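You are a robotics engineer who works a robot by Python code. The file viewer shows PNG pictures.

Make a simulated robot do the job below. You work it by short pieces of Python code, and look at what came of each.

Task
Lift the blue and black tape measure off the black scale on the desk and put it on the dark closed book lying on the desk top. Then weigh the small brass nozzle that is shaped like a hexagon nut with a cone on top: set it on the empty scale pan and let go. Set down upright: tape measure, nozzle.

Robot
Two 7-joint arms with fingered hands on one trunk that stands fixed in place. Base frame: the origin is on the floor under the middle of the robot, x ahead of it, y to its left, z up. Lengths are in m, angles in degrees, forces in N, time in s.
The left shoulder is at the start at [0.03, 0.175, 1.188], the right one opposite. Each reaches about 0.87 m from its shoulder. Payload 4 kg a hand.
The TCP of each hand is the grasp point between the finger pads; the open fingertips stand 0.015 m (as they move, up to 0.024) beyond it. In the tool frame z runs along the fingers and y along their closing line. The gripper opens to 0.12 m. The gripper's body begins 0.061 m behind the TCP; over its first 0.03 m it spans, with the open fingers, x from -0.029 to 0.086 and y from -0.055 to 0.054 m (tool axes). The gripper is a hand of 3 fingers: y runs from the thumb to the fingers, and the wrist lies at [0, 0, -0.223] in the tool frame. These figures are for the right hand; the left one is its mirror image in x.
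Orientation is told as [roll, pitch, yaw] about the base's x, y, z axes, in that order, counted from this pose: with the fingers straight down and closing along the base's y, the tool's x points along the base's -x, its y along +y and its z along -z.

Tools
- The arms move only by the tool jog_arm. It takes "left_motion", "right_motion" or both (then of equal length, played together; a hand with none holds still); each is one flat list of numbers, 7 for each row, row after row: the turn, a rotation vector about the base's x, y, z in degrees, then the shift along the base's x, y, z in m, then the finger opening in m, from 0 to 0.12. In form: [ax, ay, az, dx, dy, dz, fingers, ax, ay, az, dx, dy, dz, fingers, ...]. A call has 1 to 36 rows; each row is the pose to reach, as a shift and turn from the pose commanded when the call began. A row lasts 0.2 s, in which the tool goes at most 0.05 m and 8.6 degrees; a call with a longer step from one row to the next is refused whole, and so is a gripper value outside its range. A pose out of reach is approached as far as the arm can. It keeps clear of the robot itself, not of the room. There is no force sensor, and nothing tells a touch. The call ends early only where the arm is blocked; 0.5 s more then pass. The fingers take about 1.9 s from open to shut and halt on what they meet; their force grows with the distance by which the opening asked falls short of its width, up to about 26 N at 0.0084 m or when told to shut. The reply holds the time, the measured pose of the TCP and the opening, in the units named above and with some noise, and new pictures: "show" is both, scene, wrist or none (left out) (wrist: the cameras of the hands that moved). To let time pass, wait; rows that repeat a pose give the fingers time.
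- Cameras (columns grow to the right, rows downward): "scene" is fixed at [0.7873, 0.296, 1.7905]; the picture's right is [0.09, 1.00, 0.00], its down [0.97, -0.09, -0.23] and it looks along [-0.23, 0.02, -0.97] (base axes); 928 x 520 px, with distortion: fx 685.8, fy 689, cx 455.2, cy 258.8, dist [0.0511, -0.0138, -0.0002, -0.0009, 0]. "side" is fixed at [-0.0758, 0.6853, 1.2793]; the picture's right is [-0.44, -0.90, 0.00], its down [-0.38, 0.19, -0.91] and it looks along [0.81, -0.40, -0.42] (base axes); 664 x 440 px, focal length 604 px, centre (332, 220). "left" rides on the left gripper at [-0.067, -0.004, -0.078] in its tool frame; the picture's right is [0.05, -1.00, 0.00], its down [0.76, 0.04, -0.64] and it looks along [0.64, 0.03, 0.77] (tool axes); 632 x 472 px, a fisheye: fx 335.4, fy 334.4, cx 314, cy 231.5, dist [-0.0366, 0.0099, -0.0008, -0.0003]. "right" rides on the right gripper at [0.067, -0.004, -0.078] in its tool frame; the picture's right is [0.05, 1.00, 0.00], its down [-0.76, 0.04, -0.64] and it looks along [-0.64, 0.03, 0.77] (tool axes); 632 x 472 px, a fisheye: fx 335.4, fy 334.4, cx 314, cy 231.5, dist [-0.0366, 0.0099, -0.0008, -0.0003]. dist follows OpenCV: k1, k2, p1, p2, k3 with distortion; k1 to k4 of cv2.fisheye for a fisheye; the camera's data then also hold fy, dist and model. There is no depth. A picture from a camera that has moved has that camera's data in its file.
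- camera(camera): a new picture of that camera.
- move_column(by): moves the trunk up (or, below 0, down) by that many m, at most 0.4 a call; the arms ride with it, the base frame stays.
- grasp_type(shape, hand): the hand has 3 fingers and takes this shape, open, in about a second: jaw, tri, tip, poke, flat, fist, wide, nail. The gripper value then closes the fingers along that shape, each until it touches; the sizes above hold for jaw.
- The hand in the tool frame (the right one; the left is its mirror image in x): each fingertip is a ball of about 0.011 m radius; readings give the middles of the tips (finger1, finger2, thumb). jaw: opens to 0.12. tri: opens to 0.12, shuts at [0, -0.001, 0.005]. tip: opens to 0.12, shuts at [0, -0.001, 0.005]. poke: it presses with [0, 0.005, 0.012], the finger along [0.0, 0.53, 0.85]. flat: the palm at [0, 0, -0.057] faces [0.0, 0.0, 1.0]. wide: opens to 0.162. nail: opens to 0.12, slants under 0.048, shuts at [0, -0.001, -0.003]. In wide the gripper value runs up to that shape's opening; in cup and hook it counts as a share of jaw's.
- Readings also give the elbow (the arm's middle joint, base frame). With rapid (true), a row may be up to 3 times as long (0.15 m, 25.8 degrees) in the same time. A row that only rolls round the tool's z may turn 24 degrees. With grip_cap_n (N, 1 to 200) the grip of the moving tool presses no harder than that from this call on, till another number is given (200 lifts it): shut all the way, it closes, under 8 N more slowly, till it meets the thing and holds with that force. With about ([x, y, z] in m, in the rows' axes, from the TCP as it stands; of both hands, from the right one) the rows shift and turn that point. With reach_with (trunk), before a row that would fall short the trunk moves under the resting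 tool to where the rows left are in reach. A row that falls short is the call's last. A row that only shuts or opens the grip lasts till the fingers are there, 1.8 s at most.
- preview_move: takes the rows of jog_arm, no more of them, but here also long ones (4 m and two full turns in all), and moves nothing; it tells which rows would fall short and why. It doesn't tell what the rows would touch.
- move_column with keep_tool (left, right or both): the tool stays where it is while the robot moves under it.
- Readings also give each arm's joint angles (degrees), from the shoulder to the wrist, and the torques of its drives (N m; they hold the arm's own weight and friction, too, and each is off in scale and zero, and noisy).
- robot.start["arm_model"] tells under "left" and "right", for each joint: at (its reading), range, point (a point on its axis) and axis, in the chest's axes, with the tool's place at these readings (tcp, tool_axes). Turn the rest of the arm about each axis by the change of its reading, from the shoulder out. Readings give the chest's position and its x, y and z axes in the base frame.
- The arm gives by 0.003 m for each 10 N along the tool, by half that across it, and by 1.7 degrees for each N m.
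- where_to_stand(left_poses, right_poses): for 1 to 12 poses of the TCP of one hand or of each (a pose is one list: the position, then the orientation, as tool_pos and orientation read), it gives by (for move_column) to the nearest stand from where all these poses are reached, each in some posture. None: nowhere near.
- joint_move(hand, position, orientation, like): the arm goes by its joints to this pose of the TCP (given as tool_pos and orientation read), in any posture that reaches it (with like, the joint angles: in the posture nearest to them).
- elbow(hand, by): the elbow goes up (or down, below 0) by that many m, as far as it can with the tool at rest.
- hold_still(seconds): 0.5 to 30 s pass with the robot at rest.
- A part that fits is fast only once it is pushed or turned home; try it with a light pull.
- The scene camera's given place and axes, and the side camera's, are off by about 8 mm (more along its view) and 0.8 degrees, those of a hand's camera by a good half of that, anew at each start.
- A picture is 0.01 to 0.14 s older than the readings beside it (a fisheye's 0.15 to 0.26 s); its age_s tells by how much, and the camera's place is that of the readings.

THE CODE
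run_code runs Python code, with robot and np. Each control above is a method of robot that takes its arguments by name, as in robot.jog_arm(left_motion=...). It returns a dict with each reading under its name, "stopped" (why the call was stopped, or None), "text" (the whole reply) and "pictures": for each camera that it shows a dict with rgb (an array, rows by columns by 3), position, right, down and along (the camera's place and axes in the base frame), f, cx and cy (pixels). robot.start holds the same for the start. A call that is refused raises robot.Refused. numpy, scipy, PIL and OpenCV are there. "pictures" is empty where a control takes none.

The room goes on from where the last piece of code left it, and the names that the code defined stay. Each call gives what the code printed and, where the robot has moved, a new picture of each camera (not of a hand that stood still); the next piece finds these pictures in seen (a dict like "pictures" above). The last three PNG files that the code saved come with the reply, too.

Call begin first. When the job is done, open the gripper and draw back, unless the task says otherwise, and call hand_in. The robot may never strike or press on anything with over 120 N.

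Request:
begin()

```text
The code runs in /workdir/runs/start0.
clock: 0.0
left_tool_pos: [0.4262, 0.4468, 1.0862]
left_orientation: [0.0, 0.0, 0.0]
left_finger_gap: 0.12
left_shape: jaw
left_fingertips: [[-0.0152, 0.0709, 0.0045], [0.0151, 0.0712, 0.0044], [0.0, -0.0718, 0.0021]]
left_joint angles: [7.7, 23.1, -27.6, 92.4, -7.7, 56.2, 61.4]
left_joint torques: [-2.54, -13.09, 0.71, -5.61, 0.11, -0.03, -0.12]
left_elbow: [0.1881, 0.3124, 1.4476]
right_tool_pos: [0.4893, 0.0127, 1.0906]
right_orientation: [0.0, 0.1, 0.0]
right_finger_gap: 0.1203
right_shape: jaw
right_fingertips: [[0.0153, 0.0698, 0.0054], [-0.0147, 0.0698, 0.0053], [-0.0001, -0.0721, 0.0029]]
right_joint angles: [-22.8, 42.1, 4.0, 87.8, -23.7, 61.5, -50.5]
right_joint torques: [-6.57, -18.24, 3.33, -7.43, -0.06, 0.03, 0.02]
right_elbow: [0.2595, -0.1574, 1.434]
trunk travel left (down, up): [-0.25, 0.29]
chest position: [0.0015, 0.0006, 1.1864]
chest axes: [[1.0, 0.0, -0.0004], [0.0, 1.0, -0.0001], [0.0004, 0.0001, 1.0]]
at 0 s; pictures: scene, right, left, side
```

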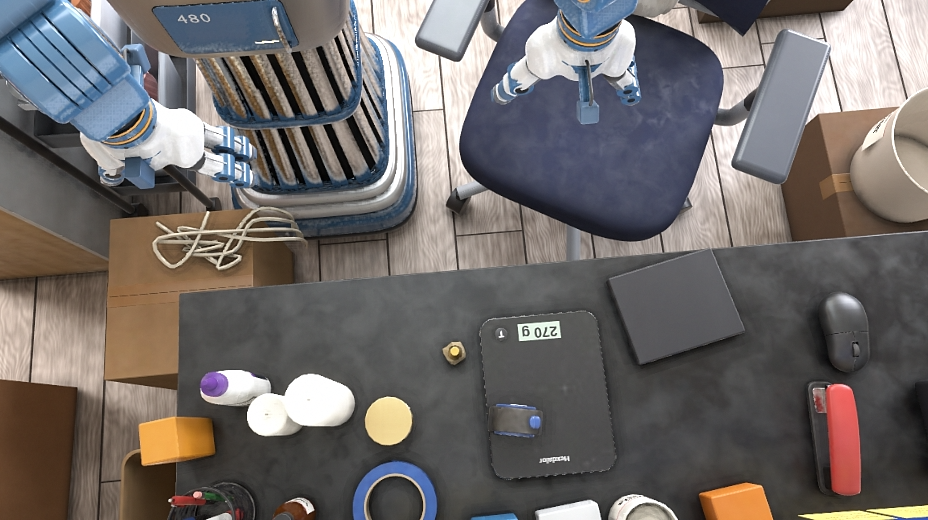

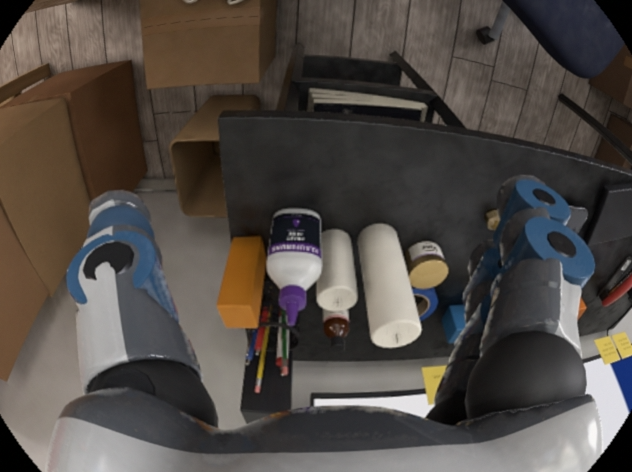

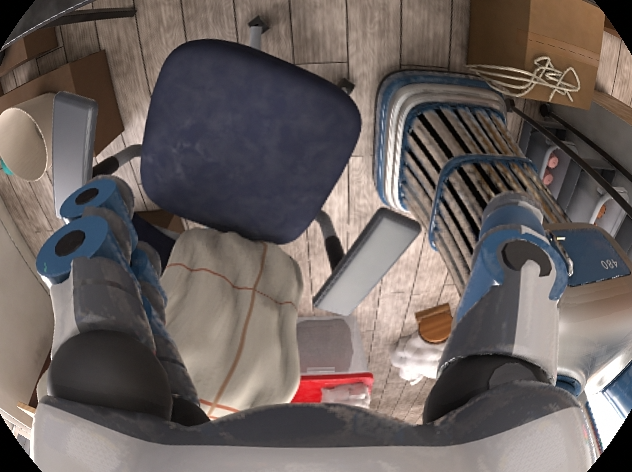

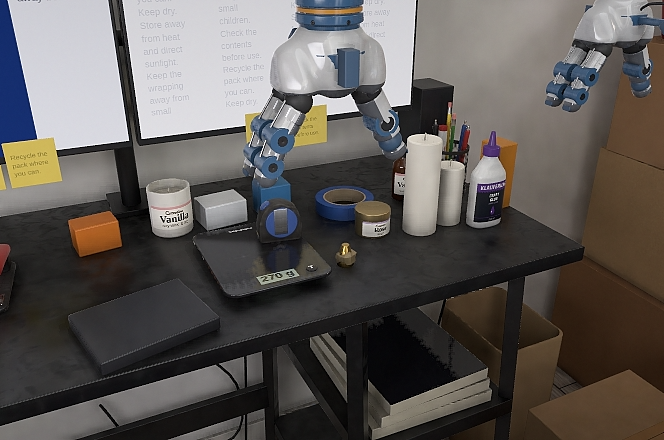

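```python
import cv2, json
from PIL import Image
st=robot.start
print(st.keys())
for k,p in st['pictures'].items():
    print(k,{a:(b if a!='rgb' else b.shape) for a,b in p.items()})
print(st['arm_model'])
def crop(p,x0,y0,x1,y1,s,name):
    im=p['rgb'] if isinstance(p,dict) else p
    c=cv2.resize(np.ascontiguousarray(im[y0:y1,x0:x1]),None,fx=s,fy=s,interpolation=cv2.INTER_CUBIC)
    Image.fromarray(c).save(name)
P0=st['pictures']
crop(P0['scene'],420,230,780,500,3.5,'a.png')
crop(P0['side'],50,170,410,390,3.5,'b.png')
```

```text
dict_keys(['stopped', 'text', 'clock', 'left_tool_pos', 'left_orientation', 'left_finger_gap', 'left_shape', 'left_fingertips', 'left_joint angles', 'left_joint torques', 'left_elbow', 'right_tool_pos', 'right_orientation', 'right_finger_gap', 'right_shape', 'right_fingertips', 'right_joint angles', 'right_joint torques', 'right_elbow', 'trunk travel left (down, up)', 'chest position', 'chest axes', 'pictures', 'arm_model'])
scene {'position': array([0.7873, 0.296 , 1.7905]), 'right': array([0.0901, 0.9959, 0.    ]), 'down': array([ 0.9693, -0.0877, -0.2299]), 'along': array([-0.2289,  0.0207, -0.9732]), 'f': 685.8, 'cx': 455.2, 'cy': 258.8, 'fy': 689.0, 'dist': array([ 0.0511, -0.0138, -0.0002, -0.0009,  0.    ]), 'model': 'radial', 'age_s': 0.017, 'rgb': (520, 928, 3)}
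right {'position': array([0.421 , 0.0105, 1.1692]), 'right': array([-5.310e-02,  9.986e-01, -4.000e-04]), 'down': array([0.7645, 0.0409, 0.6433]), 'along': array([ 0.6425,  0.0339, -0.7656]), 'f': 335.4, 'cx': 314.0, 'cy': 231.5, 'fy': 334.4, 'dist': array([-0.0366,  0.0099, -0.0008, -0.0003]), 'model': 'fisheye', 'age_s': 0.245, 'rgb': (472, 632, 3)}
left {'position': array([0.4932, 0.4429, 1.1652]), 'right': array([-5.530e-02, -9.984e-01,  4.000e-04]), 'down': array([-0.7654,  0.0426,  0.6421]), 'along': array([-0.6412,  0.0352, -0.7666]), 'f': 335.4, 'cx': 314.0, 'cy': 231.5, 'fy': 334.4, 'dist': array([-0.0366,  0.0099, -0.0008, -0.0003]), 'model': 'fisheye', 'age_s': 0.226, 'rgb': (472, 632, 3)}
side {'position': array([-0.0758,  0.6853,  1.2793]), 'right': array([-0.4431, -0.8965,  0.    ]), 'down': array([-0.3768,  0.1862, -0.9074]), 'along': array([ 0.8134, -0.4021, -0.4203]), 'f': 604.4, 'cx': 332.0, 'cy': 220.0, 'age_s': 0.02, 'rgb': (440, 664, 3)}
{'left': {'at': [7.66, 23.14, -27.56, 92.36, -7.68, 56.2, 61.39], 'range': [[-129.0, 129.0], [-84.0, 118.0], [-147.0, 147.0], [2.0, 147.0], [-164.0, 164.0], [-115.0, 115.0], [-172.0, 172.0]], 'point': [[0.0296, 0.1201, -0.1501], [0.0295, 0.1749, 0.0002], [0.0684, 0.2113, 0.0847], [0.1859, 0.3111, 0.263], [0.2727, 0.364, 0.238], [0.4252, 0.4471, 0.1219], [0.4252, 0.4471, 0.0519]], 'axis': [[-0.0004, 0.3428, 0.9394], [-0.1331, 0.931, -0.3398], [-0.3891, -0.3645, -0.8461], [-0.5398, 0.8344, -0.1112], [-0.7298, -0.3981, 0.5558], [-0.4789, 0.8779, -0.0001], [-0.0006, -0.0002, 1.0]], 'slides': [False, False, False, False, False, False, False], 'tcp': [0.4253, 0.4472, -0.1007], 'tool_axes': [[-1.0, -0.0001, -0.0006], [-0.0001, 1.0, 0.0002], [0.0006, 0.0002, -1.0]]}, 'right': {'at': [-22.81, 42.15, 4.05, 87.81, -23.68, 61.46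, -50.46], 'range': [[-129.0, 129.0], [-84.0, 118.0], [-147.0, 147.0], [2.0, 147.0], [-164.0, 164.0], [-115.0, 115.0], [-172.0, 172.0]], 'point': [[0.0296, -0.1202, -0.1501], [0.0295, -0.1751, 0.0002], [0.0913, -0.1761, 0.0787], [0.2589, -0.1582, 0.2435], [0.3468, -0.1044, 0.2255], [0.4884, 0.0124, 0.1258], [0.4884, 0.0124, 0.0558]], 'axis': [[0.0004, 0.343, -0.9394], [-0.3878, 0.8659, 0.316], [0.6183, -0.0099, 0.7859], [-0.4351, 0.8284, 0.3527], [0.6778, 0.5592, -0.4774], [-0.6365, 0.7713, -0.0003], [0.0004, 0.0, -1.0]], 'slides': [False, False, False, False, False, False, False], 'tcp': [0.4885, 0.0124, -0.0968], 'tool_axes': [[-1.0, 0.0001, -0.0004], [0.0001, 1.0, 0.0], [0.0004, 0.0, -1.0]]}}
at 0 s; pictures: a.png, b.png
```

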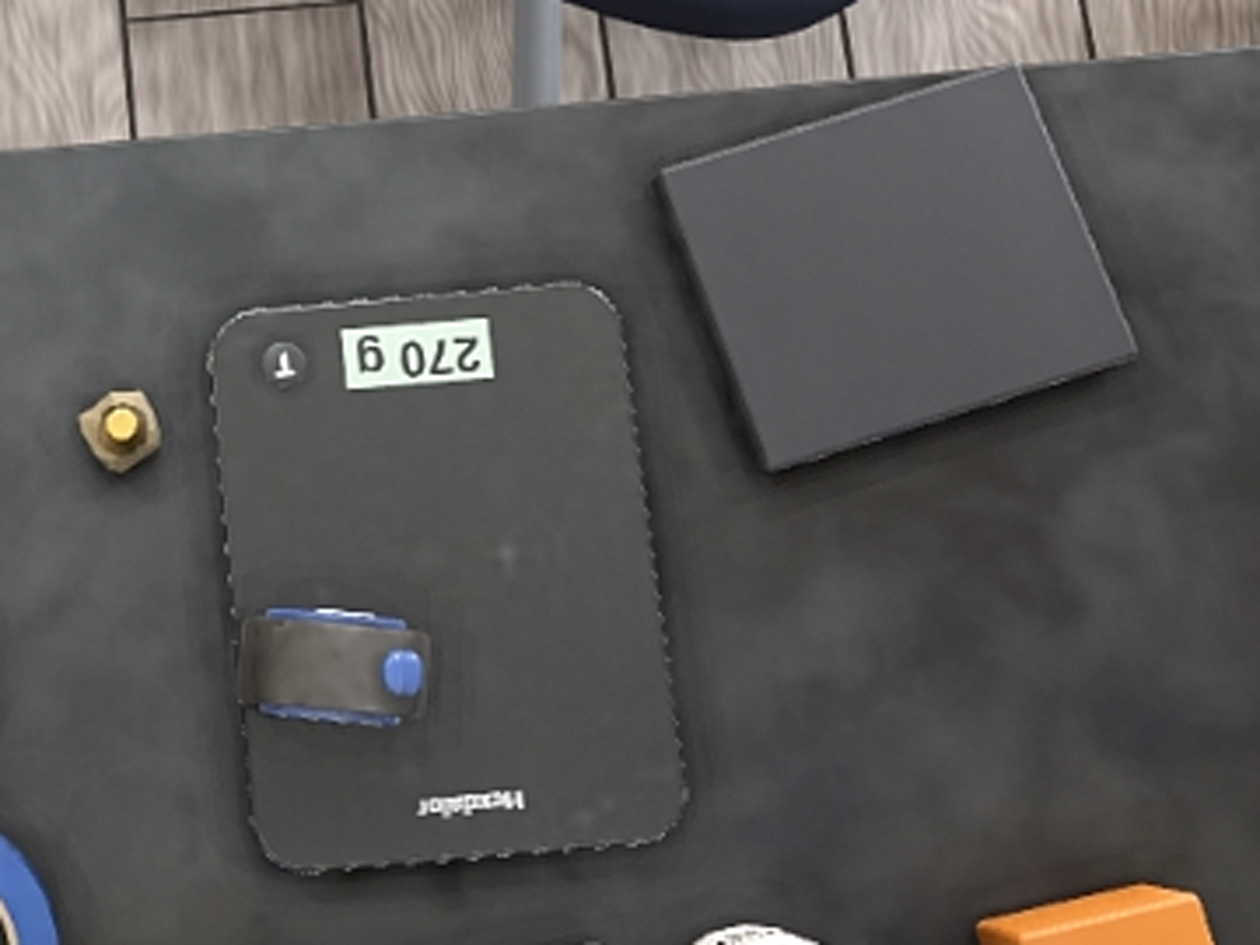

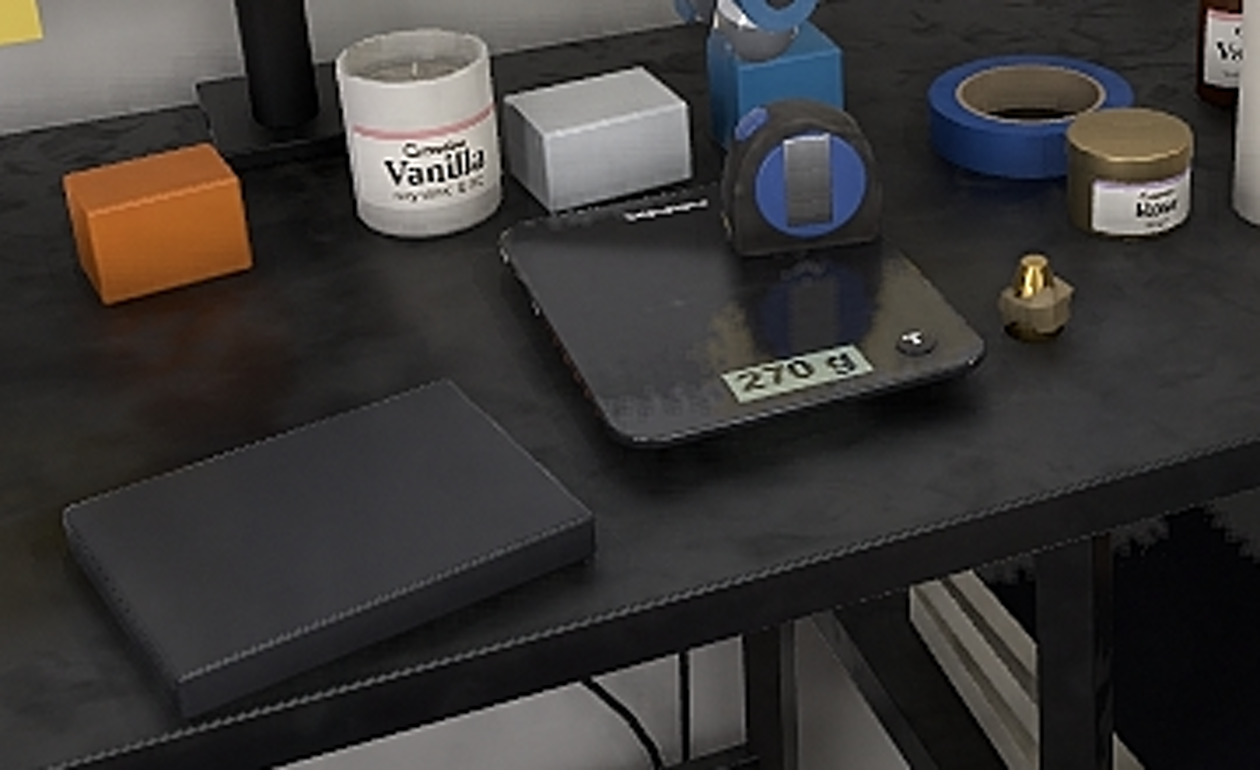

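```python
def Kof(p): return np.array([[p['f'],0,p['cx']],[0,p.get('fy',p['f']),p['cy']],[0,0,1.]])
def Rof(p): return np.array([p['right'],p['down'],p['along']],float)  # world->cam
def ray(p,u,v):
    K=Kof(p); pt=np.array([[[u,v]]],float)
    m=p.get('model')
    if m=='fisheye': n=cv2.fisheye.undistortPoints(pt,K,np.array(p['dist'],float))[0,0]
    elif m=='radial': n=cv2.undistortPoints(pt,K,np.array(p['dist'],float))[0,0]
    else: n=np.array([(u-p['cx'])/p['f'],(v-p['cy'])/p['f']])
    d=Rof(p).T@np.array([n[0],n[1],1.]); return np.array(p['position'],float),d/np.linalg.norm(d)
def proj(p,X):
    X=np.atleast_2d(np.array(X,float)); c=(X-p['position'])@Rof(p).T
    K=Kof(p); m=p.get('model')
    if m=='fisheye':
        r=np.hypot(c[:,0],c[:,1]); th=np.arctan2(r,c[:,2]); k=p['dist']
        td=th*(1+k[0]*th**2+k[1]*th**4+k[2]*th**6+k[3]*th**8)
        s=td/np.maximum(r,1e-9)
        return np.c_[K[0,0]*c[:,0]*s+K[0,2],K[1,1]*c[:,1]*s+K[1,2]]
    d=np.array(p['dist'],float) if m=='radial' else np.zeros(5)
    return cv2.projectPoints(c,np.zeros(3),np.zeros(3),K,d)[0][:,0]
def tri(obs):
    A=np.zeros((3,3));b=np.zeros(3);rs=[]
    for p,u,v in obs:
        o,d=ray(p,u,v);M=np.eye(3)-np.outer(d,d);A+=M;b+=M@o;rs.append((o,M))
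    X=np.linalg.solve(A,b)
    return X.round(4),[round(float(np.linalg.norm(M@(X-o))),4) for o,M in rs]
def onz(p,u,v,z):
    o,d=ray(p,u,v); return (o+d*(z-o[2])/d[2]).round(4)
S=P0['scene'];D=P0['side']
def a(u,v): return (S,420+(u+.5)/3.5-.5,230+(v+.5)/3.5-.5)
def b(u,v): return (D,50+(u+.5)/3.5-.5,170+(v+.5)/3.5-.5)
pts={'nozzle top':(a(120,424),b(1034,260)),'T':(a(284,363),b(914,339)),
'disp1':(a(341,329),b(874,373)),'disp2':(a(489,318),b(738,402)),'disp3':(a(494,377),b(721,375)),'disp4':(a(346,389),b(858,347)),
'book1':(a(662,174),b(593,516)),'book2':(a(1019,65),b(180,682)),'book3':(a(1137,354),b(65,513)),'book4':(a(772,470),b(448,380)),
'tapebtn':(a(402,672),b(750,120)),'logo':(a(470,803),b(666,210))}
for k,v in pts.items(): print(k,tri(v))
```

```text
nozzle top (array([0.6886, 0.2945, 0.8393]), [0.0093, 0.0093])
T (array([0.6695, 0.3629, 0.8251]), [0.0087, 0.0087])
disp1 (array([0.6574, 0.3875, 0.8207]), [0.0089, 0.0089])
disp2 (array([0.659 , 0.4481, 0.8218]), [0.0082, 0.0082])
disp3 (array([0.6829, 0.447 , 0.8221]), [0.0082, 0.0082])
disp4 (array([0.6813, 0.3859, 0.8211]), [0.0099, 0.0099])
book1 (array([0.6067, 0.5264, 0.8203]), [0.0082, 0.0082])
book2 (array([0.5752, 0.6808, 0.818 ]), [0.0071, 0.0071])
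book3 (array([0.698 , 0.7062, 0.8207]), [0.0061, 0.0061])
book4 (array([0.73  , 0.5523, 0.8229]), [0.0077, 0.0077])
tapebtn (array([0.7929, 0.3894, 0.8874]), [0.0081, 0.0081])
logo (array([0.8444, 0.4171, 0.8244]), [0.0077, 0.0077])
at 0 s; pictures: none, as the robot has not moved
```

```python
from scipy.spatial.transform import Rotation as Rot, Slerp
R0=np.diag([-1.,1,-1])
def Rm(rpy): return Rot.from_euler('xyz',rpy,degrees=True).as_matrix()@R0
def rpy_of(R): return Rot.from_matrix(R@R0.T).as_euler('xyz',degrees=True)
for name,pose in {'tape60':[0.785,0.365,0.86,0,-60,-10],'tape50':[0.785,0.365,0.86,0,-50,-10],'tape45':[0.785,0.365,0.86,0,-45,-10],
  'book':[0.652,0.616,0.86,0,-55,25],'book0':[0.652,0.616,0.86,0,-55,0],'noz20':[0.689,0.295,0.82,0,-20,10],'noz30':[0.689,0.295,0.82,0,-30,10],'noz10':[0.689,0.295,0.82,0,-10,10],'pan30':[0.735,0.41,0.84,0,-30,15],'pan40':[0.735,0.41,0.84,0,-40,15]}.items():
    try:
        r=robot.where_to_stand(left_poses=[pose]); print(name,r['text'])
    except Exception as e: print(name,'ERR',e)
```

```text
tape60 by: -0.2
tape50 by: None
tape45 by: None
book by: -0.2
book0 by: None
noz20 by: -0.1
noz30 by: -0.1
noz10 by: None
pan30 by: None
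pan40 by: -0.1
at 0 s; pictures: scene, side
```

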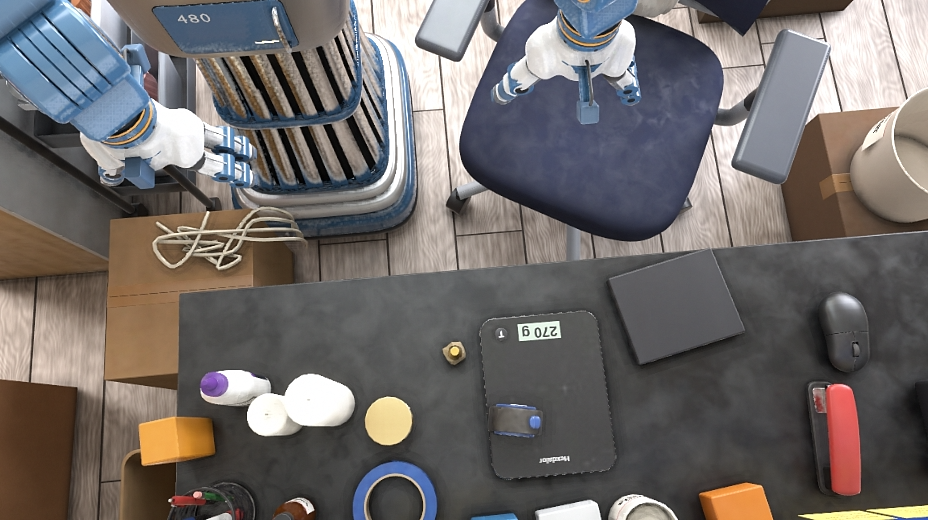

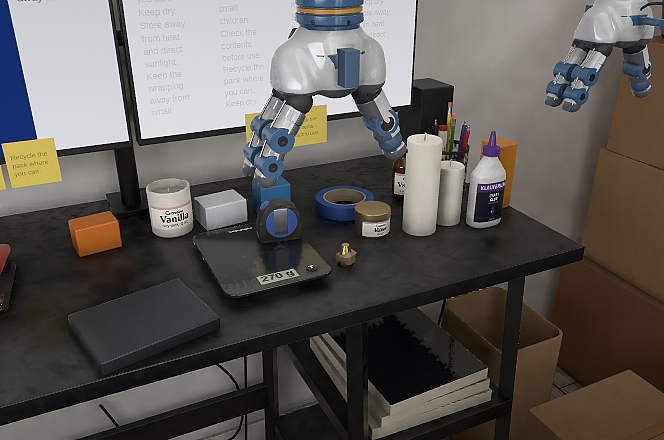

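```python
last=robot.start
CMD={'left':[np.array([0.4262,0.4468,1.0862]),Rm([0,0,0]),0.12],'right':[np.array([0.4893,0.0127,1.0906]),Rm([0,0,0]),0.12]}
def rows_for(hand,wps,step=0.03,astep=6.0):
    p0,Rs,g0=CMD[hand]; p,R,g=p0.copy(),Rs.copy(),g0; rows=[]
    for w in wps:
        pos,rpy,grip=w[:3]; st_=w[3] if len(w)>3 else step
        pn=p if pos is None else np.array(pos,float); Rn=R if rpy is None else Rm(rpy); gn=g if grip is None else grip
        rv=Rot.from_matrix(Rn@R.T).as_rotvec()
        n=max(1,int(np.ceil(max(np.linalg.norm(pn-p)/st_,np.degrees(np.linalg.norm(rv))/astep)-1e-9)))
        for i in range(1,n+1):
            t=i/n; Ri=Rot.from_rotvec(rv*t).as_matrix()@R
            rows.append(list(Rot.from_matrix(Ri@Rs.T).as_rotvec(degrees=True))+list(p+(pn-p)*t-p0)+[g+(gn-g)*t])
        p,R,g=pn,Rn,gn
    return rows,[p,R,g]
def rep(r,hand='left'):
    print('t',r['clock'],'stopped',r['stopped'],'pos',r[hand+'_tool_pos'],'ori',r[hand+'_orientation'],'gap',r[hand+'_finger_gap'],'elbow',r[hand+'_elbow'],'chest z',r['chest position'][2])
    print('  q',r[hand+'_joint angles'],'tq',r[hand+'_joint torques'],'tips',r[hand+'_fingertips'])
def prev(wps,hand='left',**k):
    rows,_=rows_for(hand,wps,**k)
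    r=robot.preview_move(**{hand+'_motion':[float(x) for x in np.ravel(rows)]}); print(len(rows),r['text']); return r
def go(wps,hand='left',step=0.03,astep=6.0,**k):
    global last
    rows,end=rows_for(hand,wps,step,astep)
    r=robot.jog_arm(**{hand+'_motion':[float(x) for x in np.ravel(rows)]},**k)
    CMD[hand]=end; last=r; rep(r,hand)
    e=np.linalg.norm(np.array(r[hand+'_tool_pos'])-end[0])
    if r['stopped'] or e>0.004:
        print('!!! off by',e,r['text'][:400])
    return r
prev([([0.55,0.42,1.06],[0,-45,0],0.12)])
r=go([([0.55,0.42,1.06],[0,-45,0],0.12)])
r=robot.move_column(by=-0.2,keep_tool='both'); print(r['text'])
```

```text
8 every row is in reach
left fingertips at the last pose, as now bent (base frame): [[0.564, 0.491, 1.068], [0.542, 0.491, 1.047], [0.552, 0.348, 1.059]]
t 2.1 stopped None pos [0.5488, 0.4201, 1.0608] ori [0.3, -44.9, -0.1] gap 0.12 elbow [0.1521, 0.3895, 1.4144] chest z 1.1864
  q [49.2, 25.8, 22.6, 107.2, 27.7, 1.3, 21.3] tq [-2.11, -15.03, 4.27, -4.33, -0.02, -0.34, -0.1] tips [[-0.0152, 0.0709, 0.0045], [0.0151, 0.0712, 0.0044], [0.0, -0.0718, 0.0021]]
clock: 5.6
left_tool_pos: [0.5496, 0.421, 1.0615]
left_orientation: [0.2, -44.9, -0.1]
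left_finger_gap: 0.12
left_shape: jaw
left_fingertips: [[-0.0152, 0.0709, 0.0045], [0.0151, 0.0712, 0.0044], [0.0, -0.0718, 0.0021]]
left_joint angles: [18.1, 8.6, -5.4, 93.0, 7.5, 30.2, 53.8]
left_joint torques: [-1.6, -11.86, 2.84, -6.39, 0.38, -0.8, -0.17]
left_elbow: [0.11, 0.317, 1.2852]
right_tool_pos: [0.4886, 0.0127, 1.0905]
right_orientation: [0.0, 0.2, 0.0]
right_finger_gap: 0.1203
right_shape: jaw
right_fingertips: [[0.0153, 0.0698, 0.0054], [-0.0147, 0.0698, 0.0053], [-0.0001, -0.0721, 0.0029]]
right_joint angles: [-28.7, 37.8, 6.3, 59.4, -20.4, 94.4, -55.4]
right_joint torques: [-6.4, -17.08, 2.69, -7.5, -0.07, -0.08, 0.01]
right_elbow: [0.2331, -0.1471, 1.258]
trunk travel left (down, up): [-0.05, 0.49]
chest position: [0.0004, 0.001, 0.9917]
chest axes: [[1.0, -0.0001, -0.0003], [0.0001, 1.0, -0.0001], [0.0003, 0.0001, 1.0]]
at 6 s; pictures: scene, left, side
```

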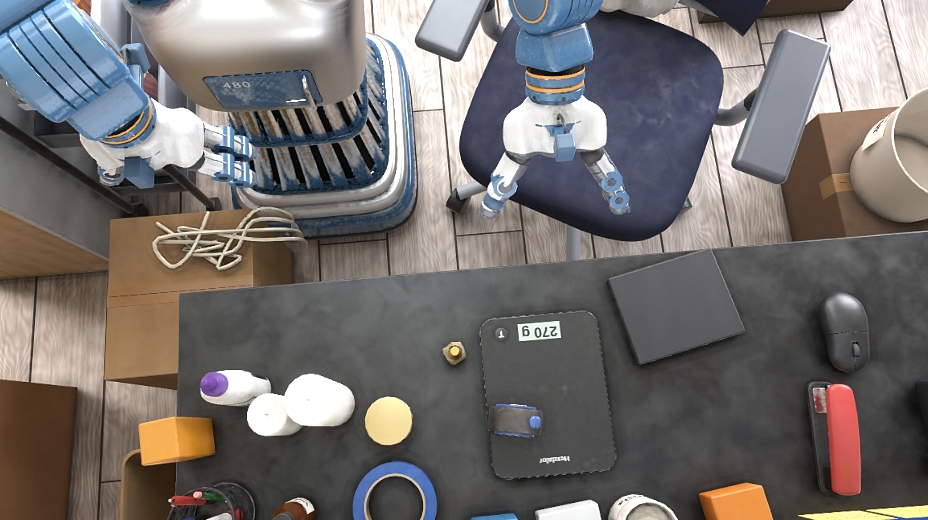

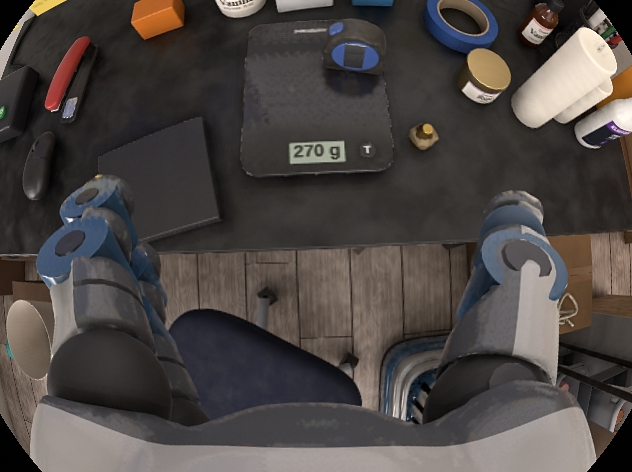

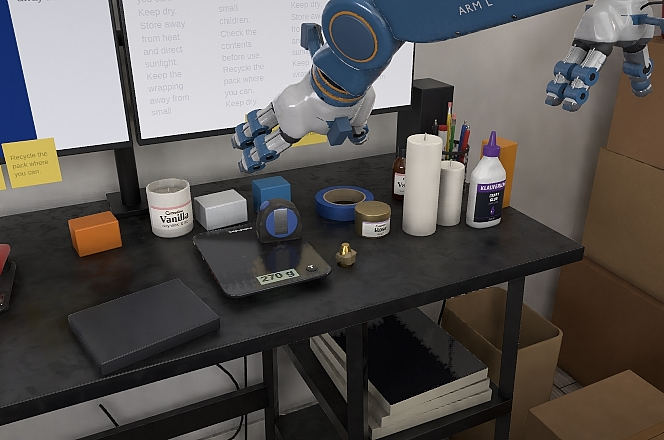

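```python
V=[dict(seen)]
def draw(p,pts,x0,y0,x1,y1,s,name,lines=None):
    im=cv2.resize(np.ascontiguousarray(p['rgb'][y0:y1,x0:x1]),None,fx=s,fy=s,interpolation=cv2.INTER_CUBIC)
    def tr(uv): return (int(round((uv[0]-x0+.5)*s-.5)),int(round((uv[1]-y0+.5)*s-.5)))
    if pts is not None and len(pts):
        for uv in proj(p,pts): cv2.drawMarker(im,tr(uv),(255,0,0),cv2.MARKER_CROSS,9,1)
    for L in (lines or []):
        L=np.array(L,float); Q=np.concatenate([np.linspace(L[i],L[i+1],8) for i in range(len(L)-1)])
        cv2.polylines(im,[np.array([tr(uv) for uv in proj(p,Q)],np.int32)],False,(0,255,0),1)
    if name: Image.fromarray(im).save(name)
    return im
def toolpts(r,pts,hand='left'):
    return np.array(r[hand+'_tool_pos'])+np.array(pts)@Rm(r[hand+'_orientation']).T
tp=toolpts(r,r['left_fingertips']+[[0,0,0],[-0.067,-0.004,-0.078],[0,0,-0.223],[0.067,0,-0.078],[0.05,0,-0.11]])
draw(seen['side'],tp,210,0,430,190,5,'a.png')
draw(seen['scene'],tp,450,0,670,230,4,'b.png')
tp0=toolpts(robot.start,robot.start['left_fingertips']+[[0,0,0],[-0.067,-0.004,-0.078],[0,0,-0.223],[0.067,0,-0.078],[0.05,0,-0.11]])
draw(P0['side'],tp0,210,0,430,200,5,'c.png')
```

```text
at 6 s; pictures: a.png, b.png, c.png
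```

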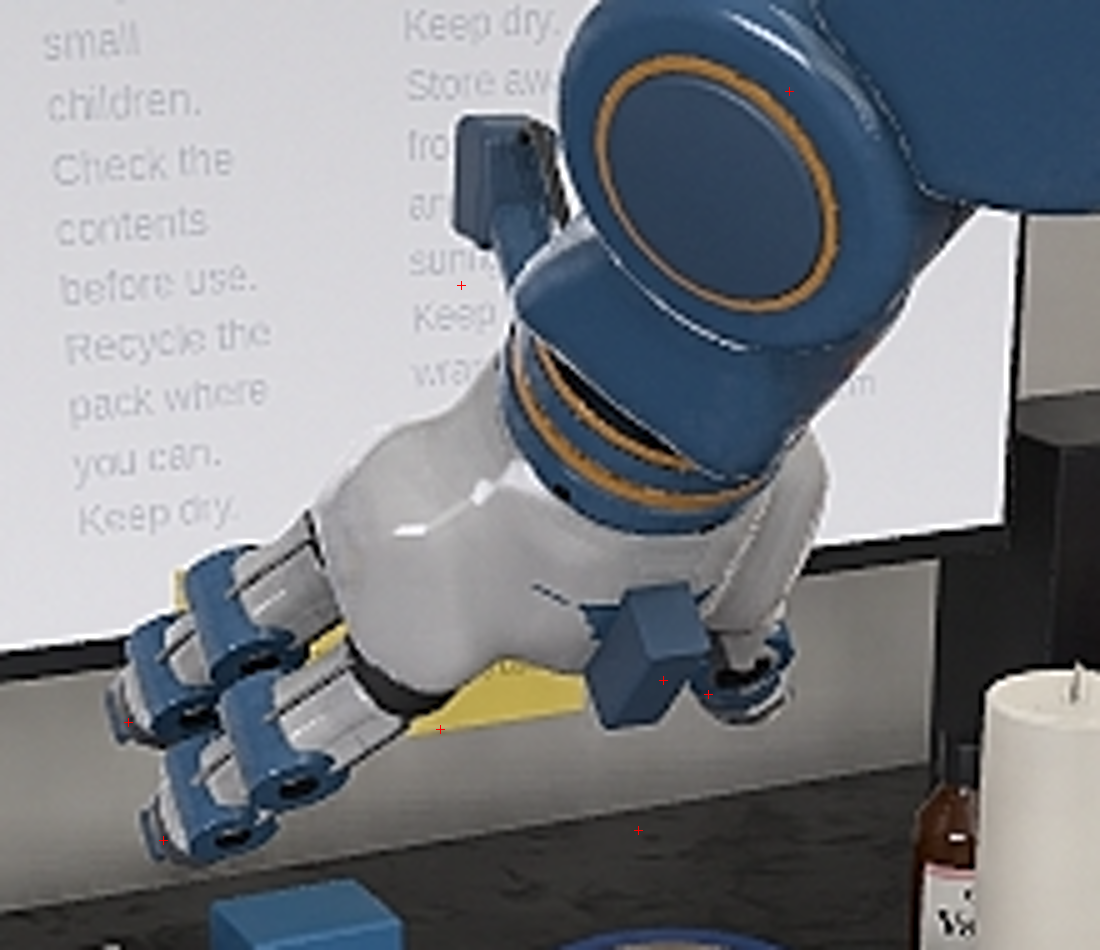

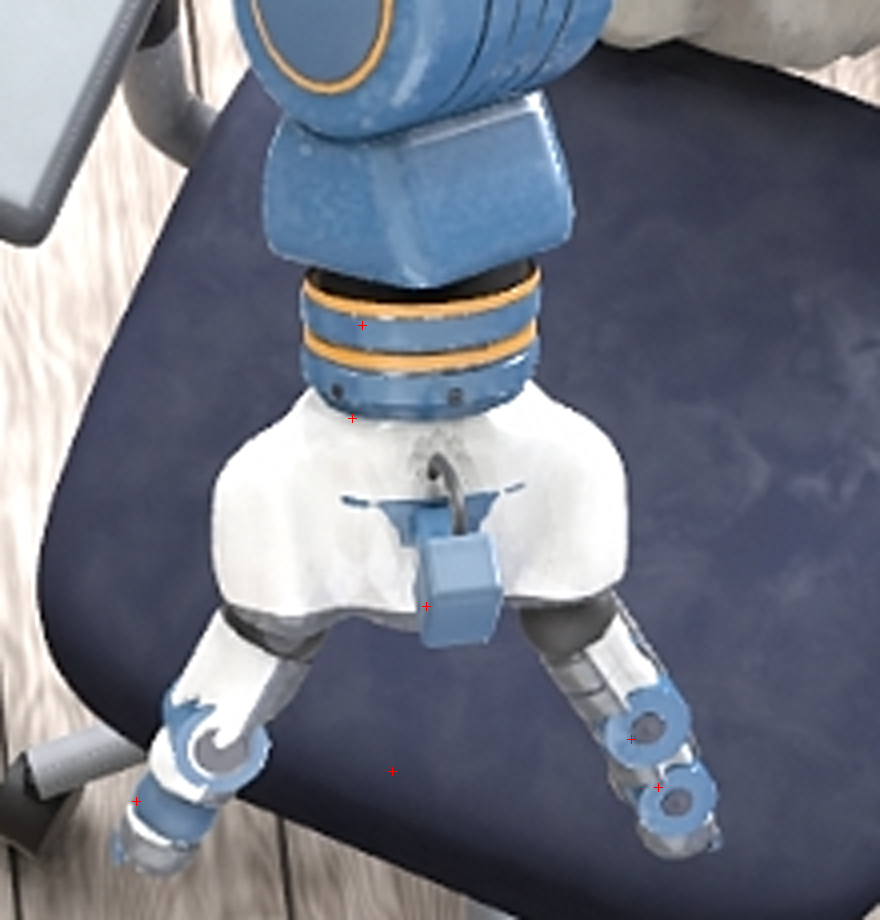

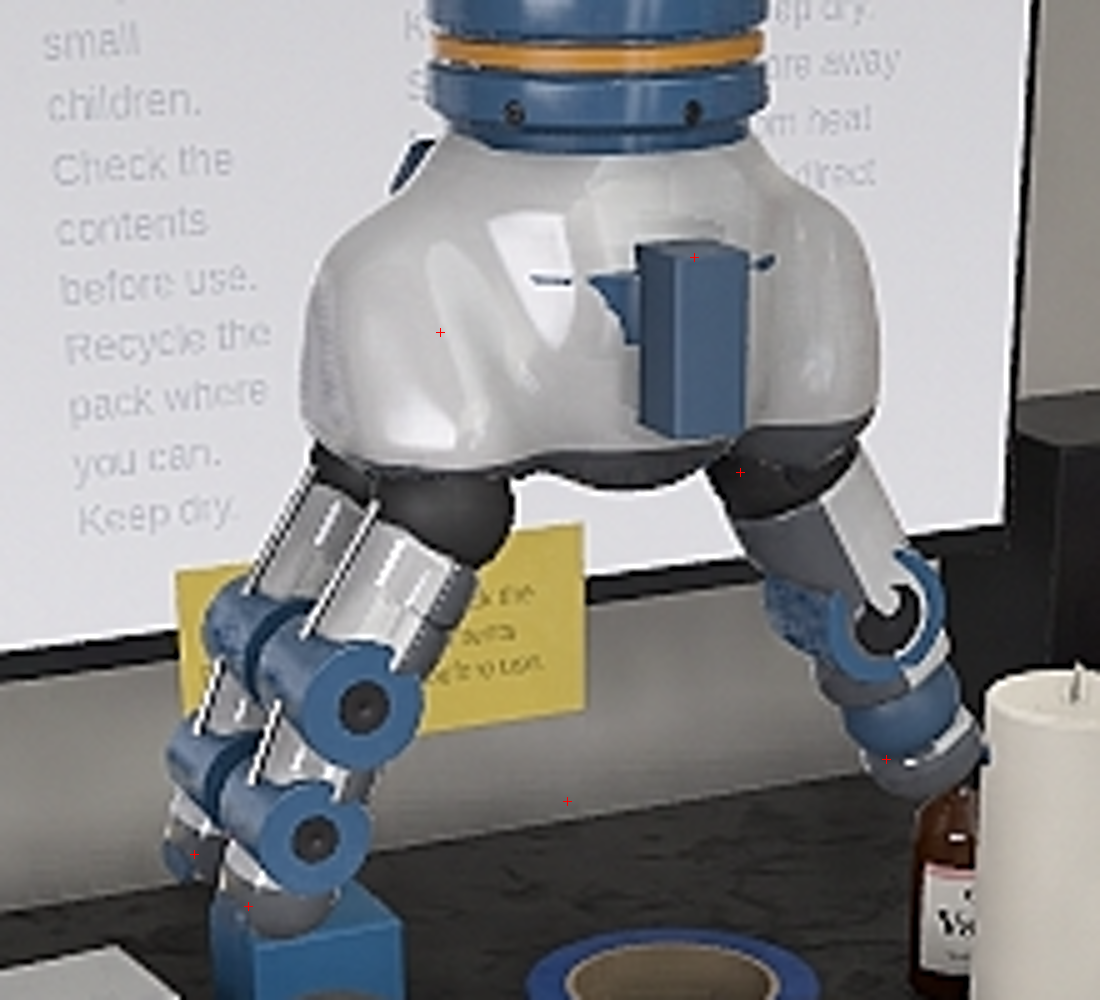

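```python
RS=[r]
def snap(cams=('left','scene','side')):
    robot.hold_still(seconds=0.5)
    out={}
    for c in cams:
        q=robot.camera(camera=c); out.update(q['pictures'])
    out['r']=q
    return out
views=[([0.62,0.54,0.98],[0,-55,10]),([0.70,0.40,0.99],[0,-60,-10]),([0.66,0.31,0.97],[0,-45,25])]
prev([(p,o,0.12) for p,o in views])
for i,(p,o) in enumerate(views):
    r=go([(p,o,0.12)])
    v=snap(); V.append(v)
    Image.fromarray(cv2.resize(v['left']['rgb'],None,fx=2,fy=2,interpolation=cv2.INTER_CUBIC)).save(f'v{i}.png')
print(v['r'].keys())
```

```text
19 every row is in reach
left fingertips at the last pose, as now bent (base frame): [[0.643, 0.381, 0.978], [0.623, 0.372, 0.957], [0.692, 0.246, 0.969]]
t 7.3 stopped None pos [0.6207, 0.5397, 0.9822] ori [0.0, -54.8, 10.1] gap 0.12 elbow [0.1837, 0.3754, 1.214] chest z 0.9916
  q [37.1, 28.0, 5.2, 78.2, 28.7, 16.0, 32.3] tq [-2.3, -18.12, 3.11, -6.22, 0.36, -0.68, -0.16] tips [[-0.0152, 0.0709, 0.0045], [0.0151, 0.0712, 0.0044], [0.0, -0.0718, 0.0021]]
t 9.5 stopped None pos [0.6997, 0.4015, 0.9912] ori [-0.3, -60.0, -9.6] gap 0.12 elbow [0.2204, 0.37, 1.1863] chest z 0.9916
  q [34.0, 35.5, 17.9, 73.4, 28.7, 18.9, 21.6] tq [-3.53, -18.46, 4.57, -5.63, 0.5, -0.43, -0.15] tips [[-0.0152, 0.0709, 0.0045], [0.0151, 0.0712, 0.0044], [0.0, -0.0718, 0.0021]]
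t 11.9 stopped None pos [0.6604, 0.312, 0.9701] ori [-0.2, -45.0, 25.3] gap 0.12 elbow [0.251, 0.129, 1.2368] chest z 0.9916
  q [-37.3, 46.7, -64.7, 88.2, 28.1, 18.0, 86.0] tq [-3.76, -12.27, -3.82, -6.51, -0.01, -0.83, -0.05] tips [[-0.0152, 0.0709, 0.0045], [0.0151, 0.0712, 0.0044], [0.0, -0.0718, 0.0021]]
dict_keys(['stopped', 'text', 'taken', 'pictures'])
at 12 s; pictures: scene, left, side, v0.png, v1.png, v2.png
```

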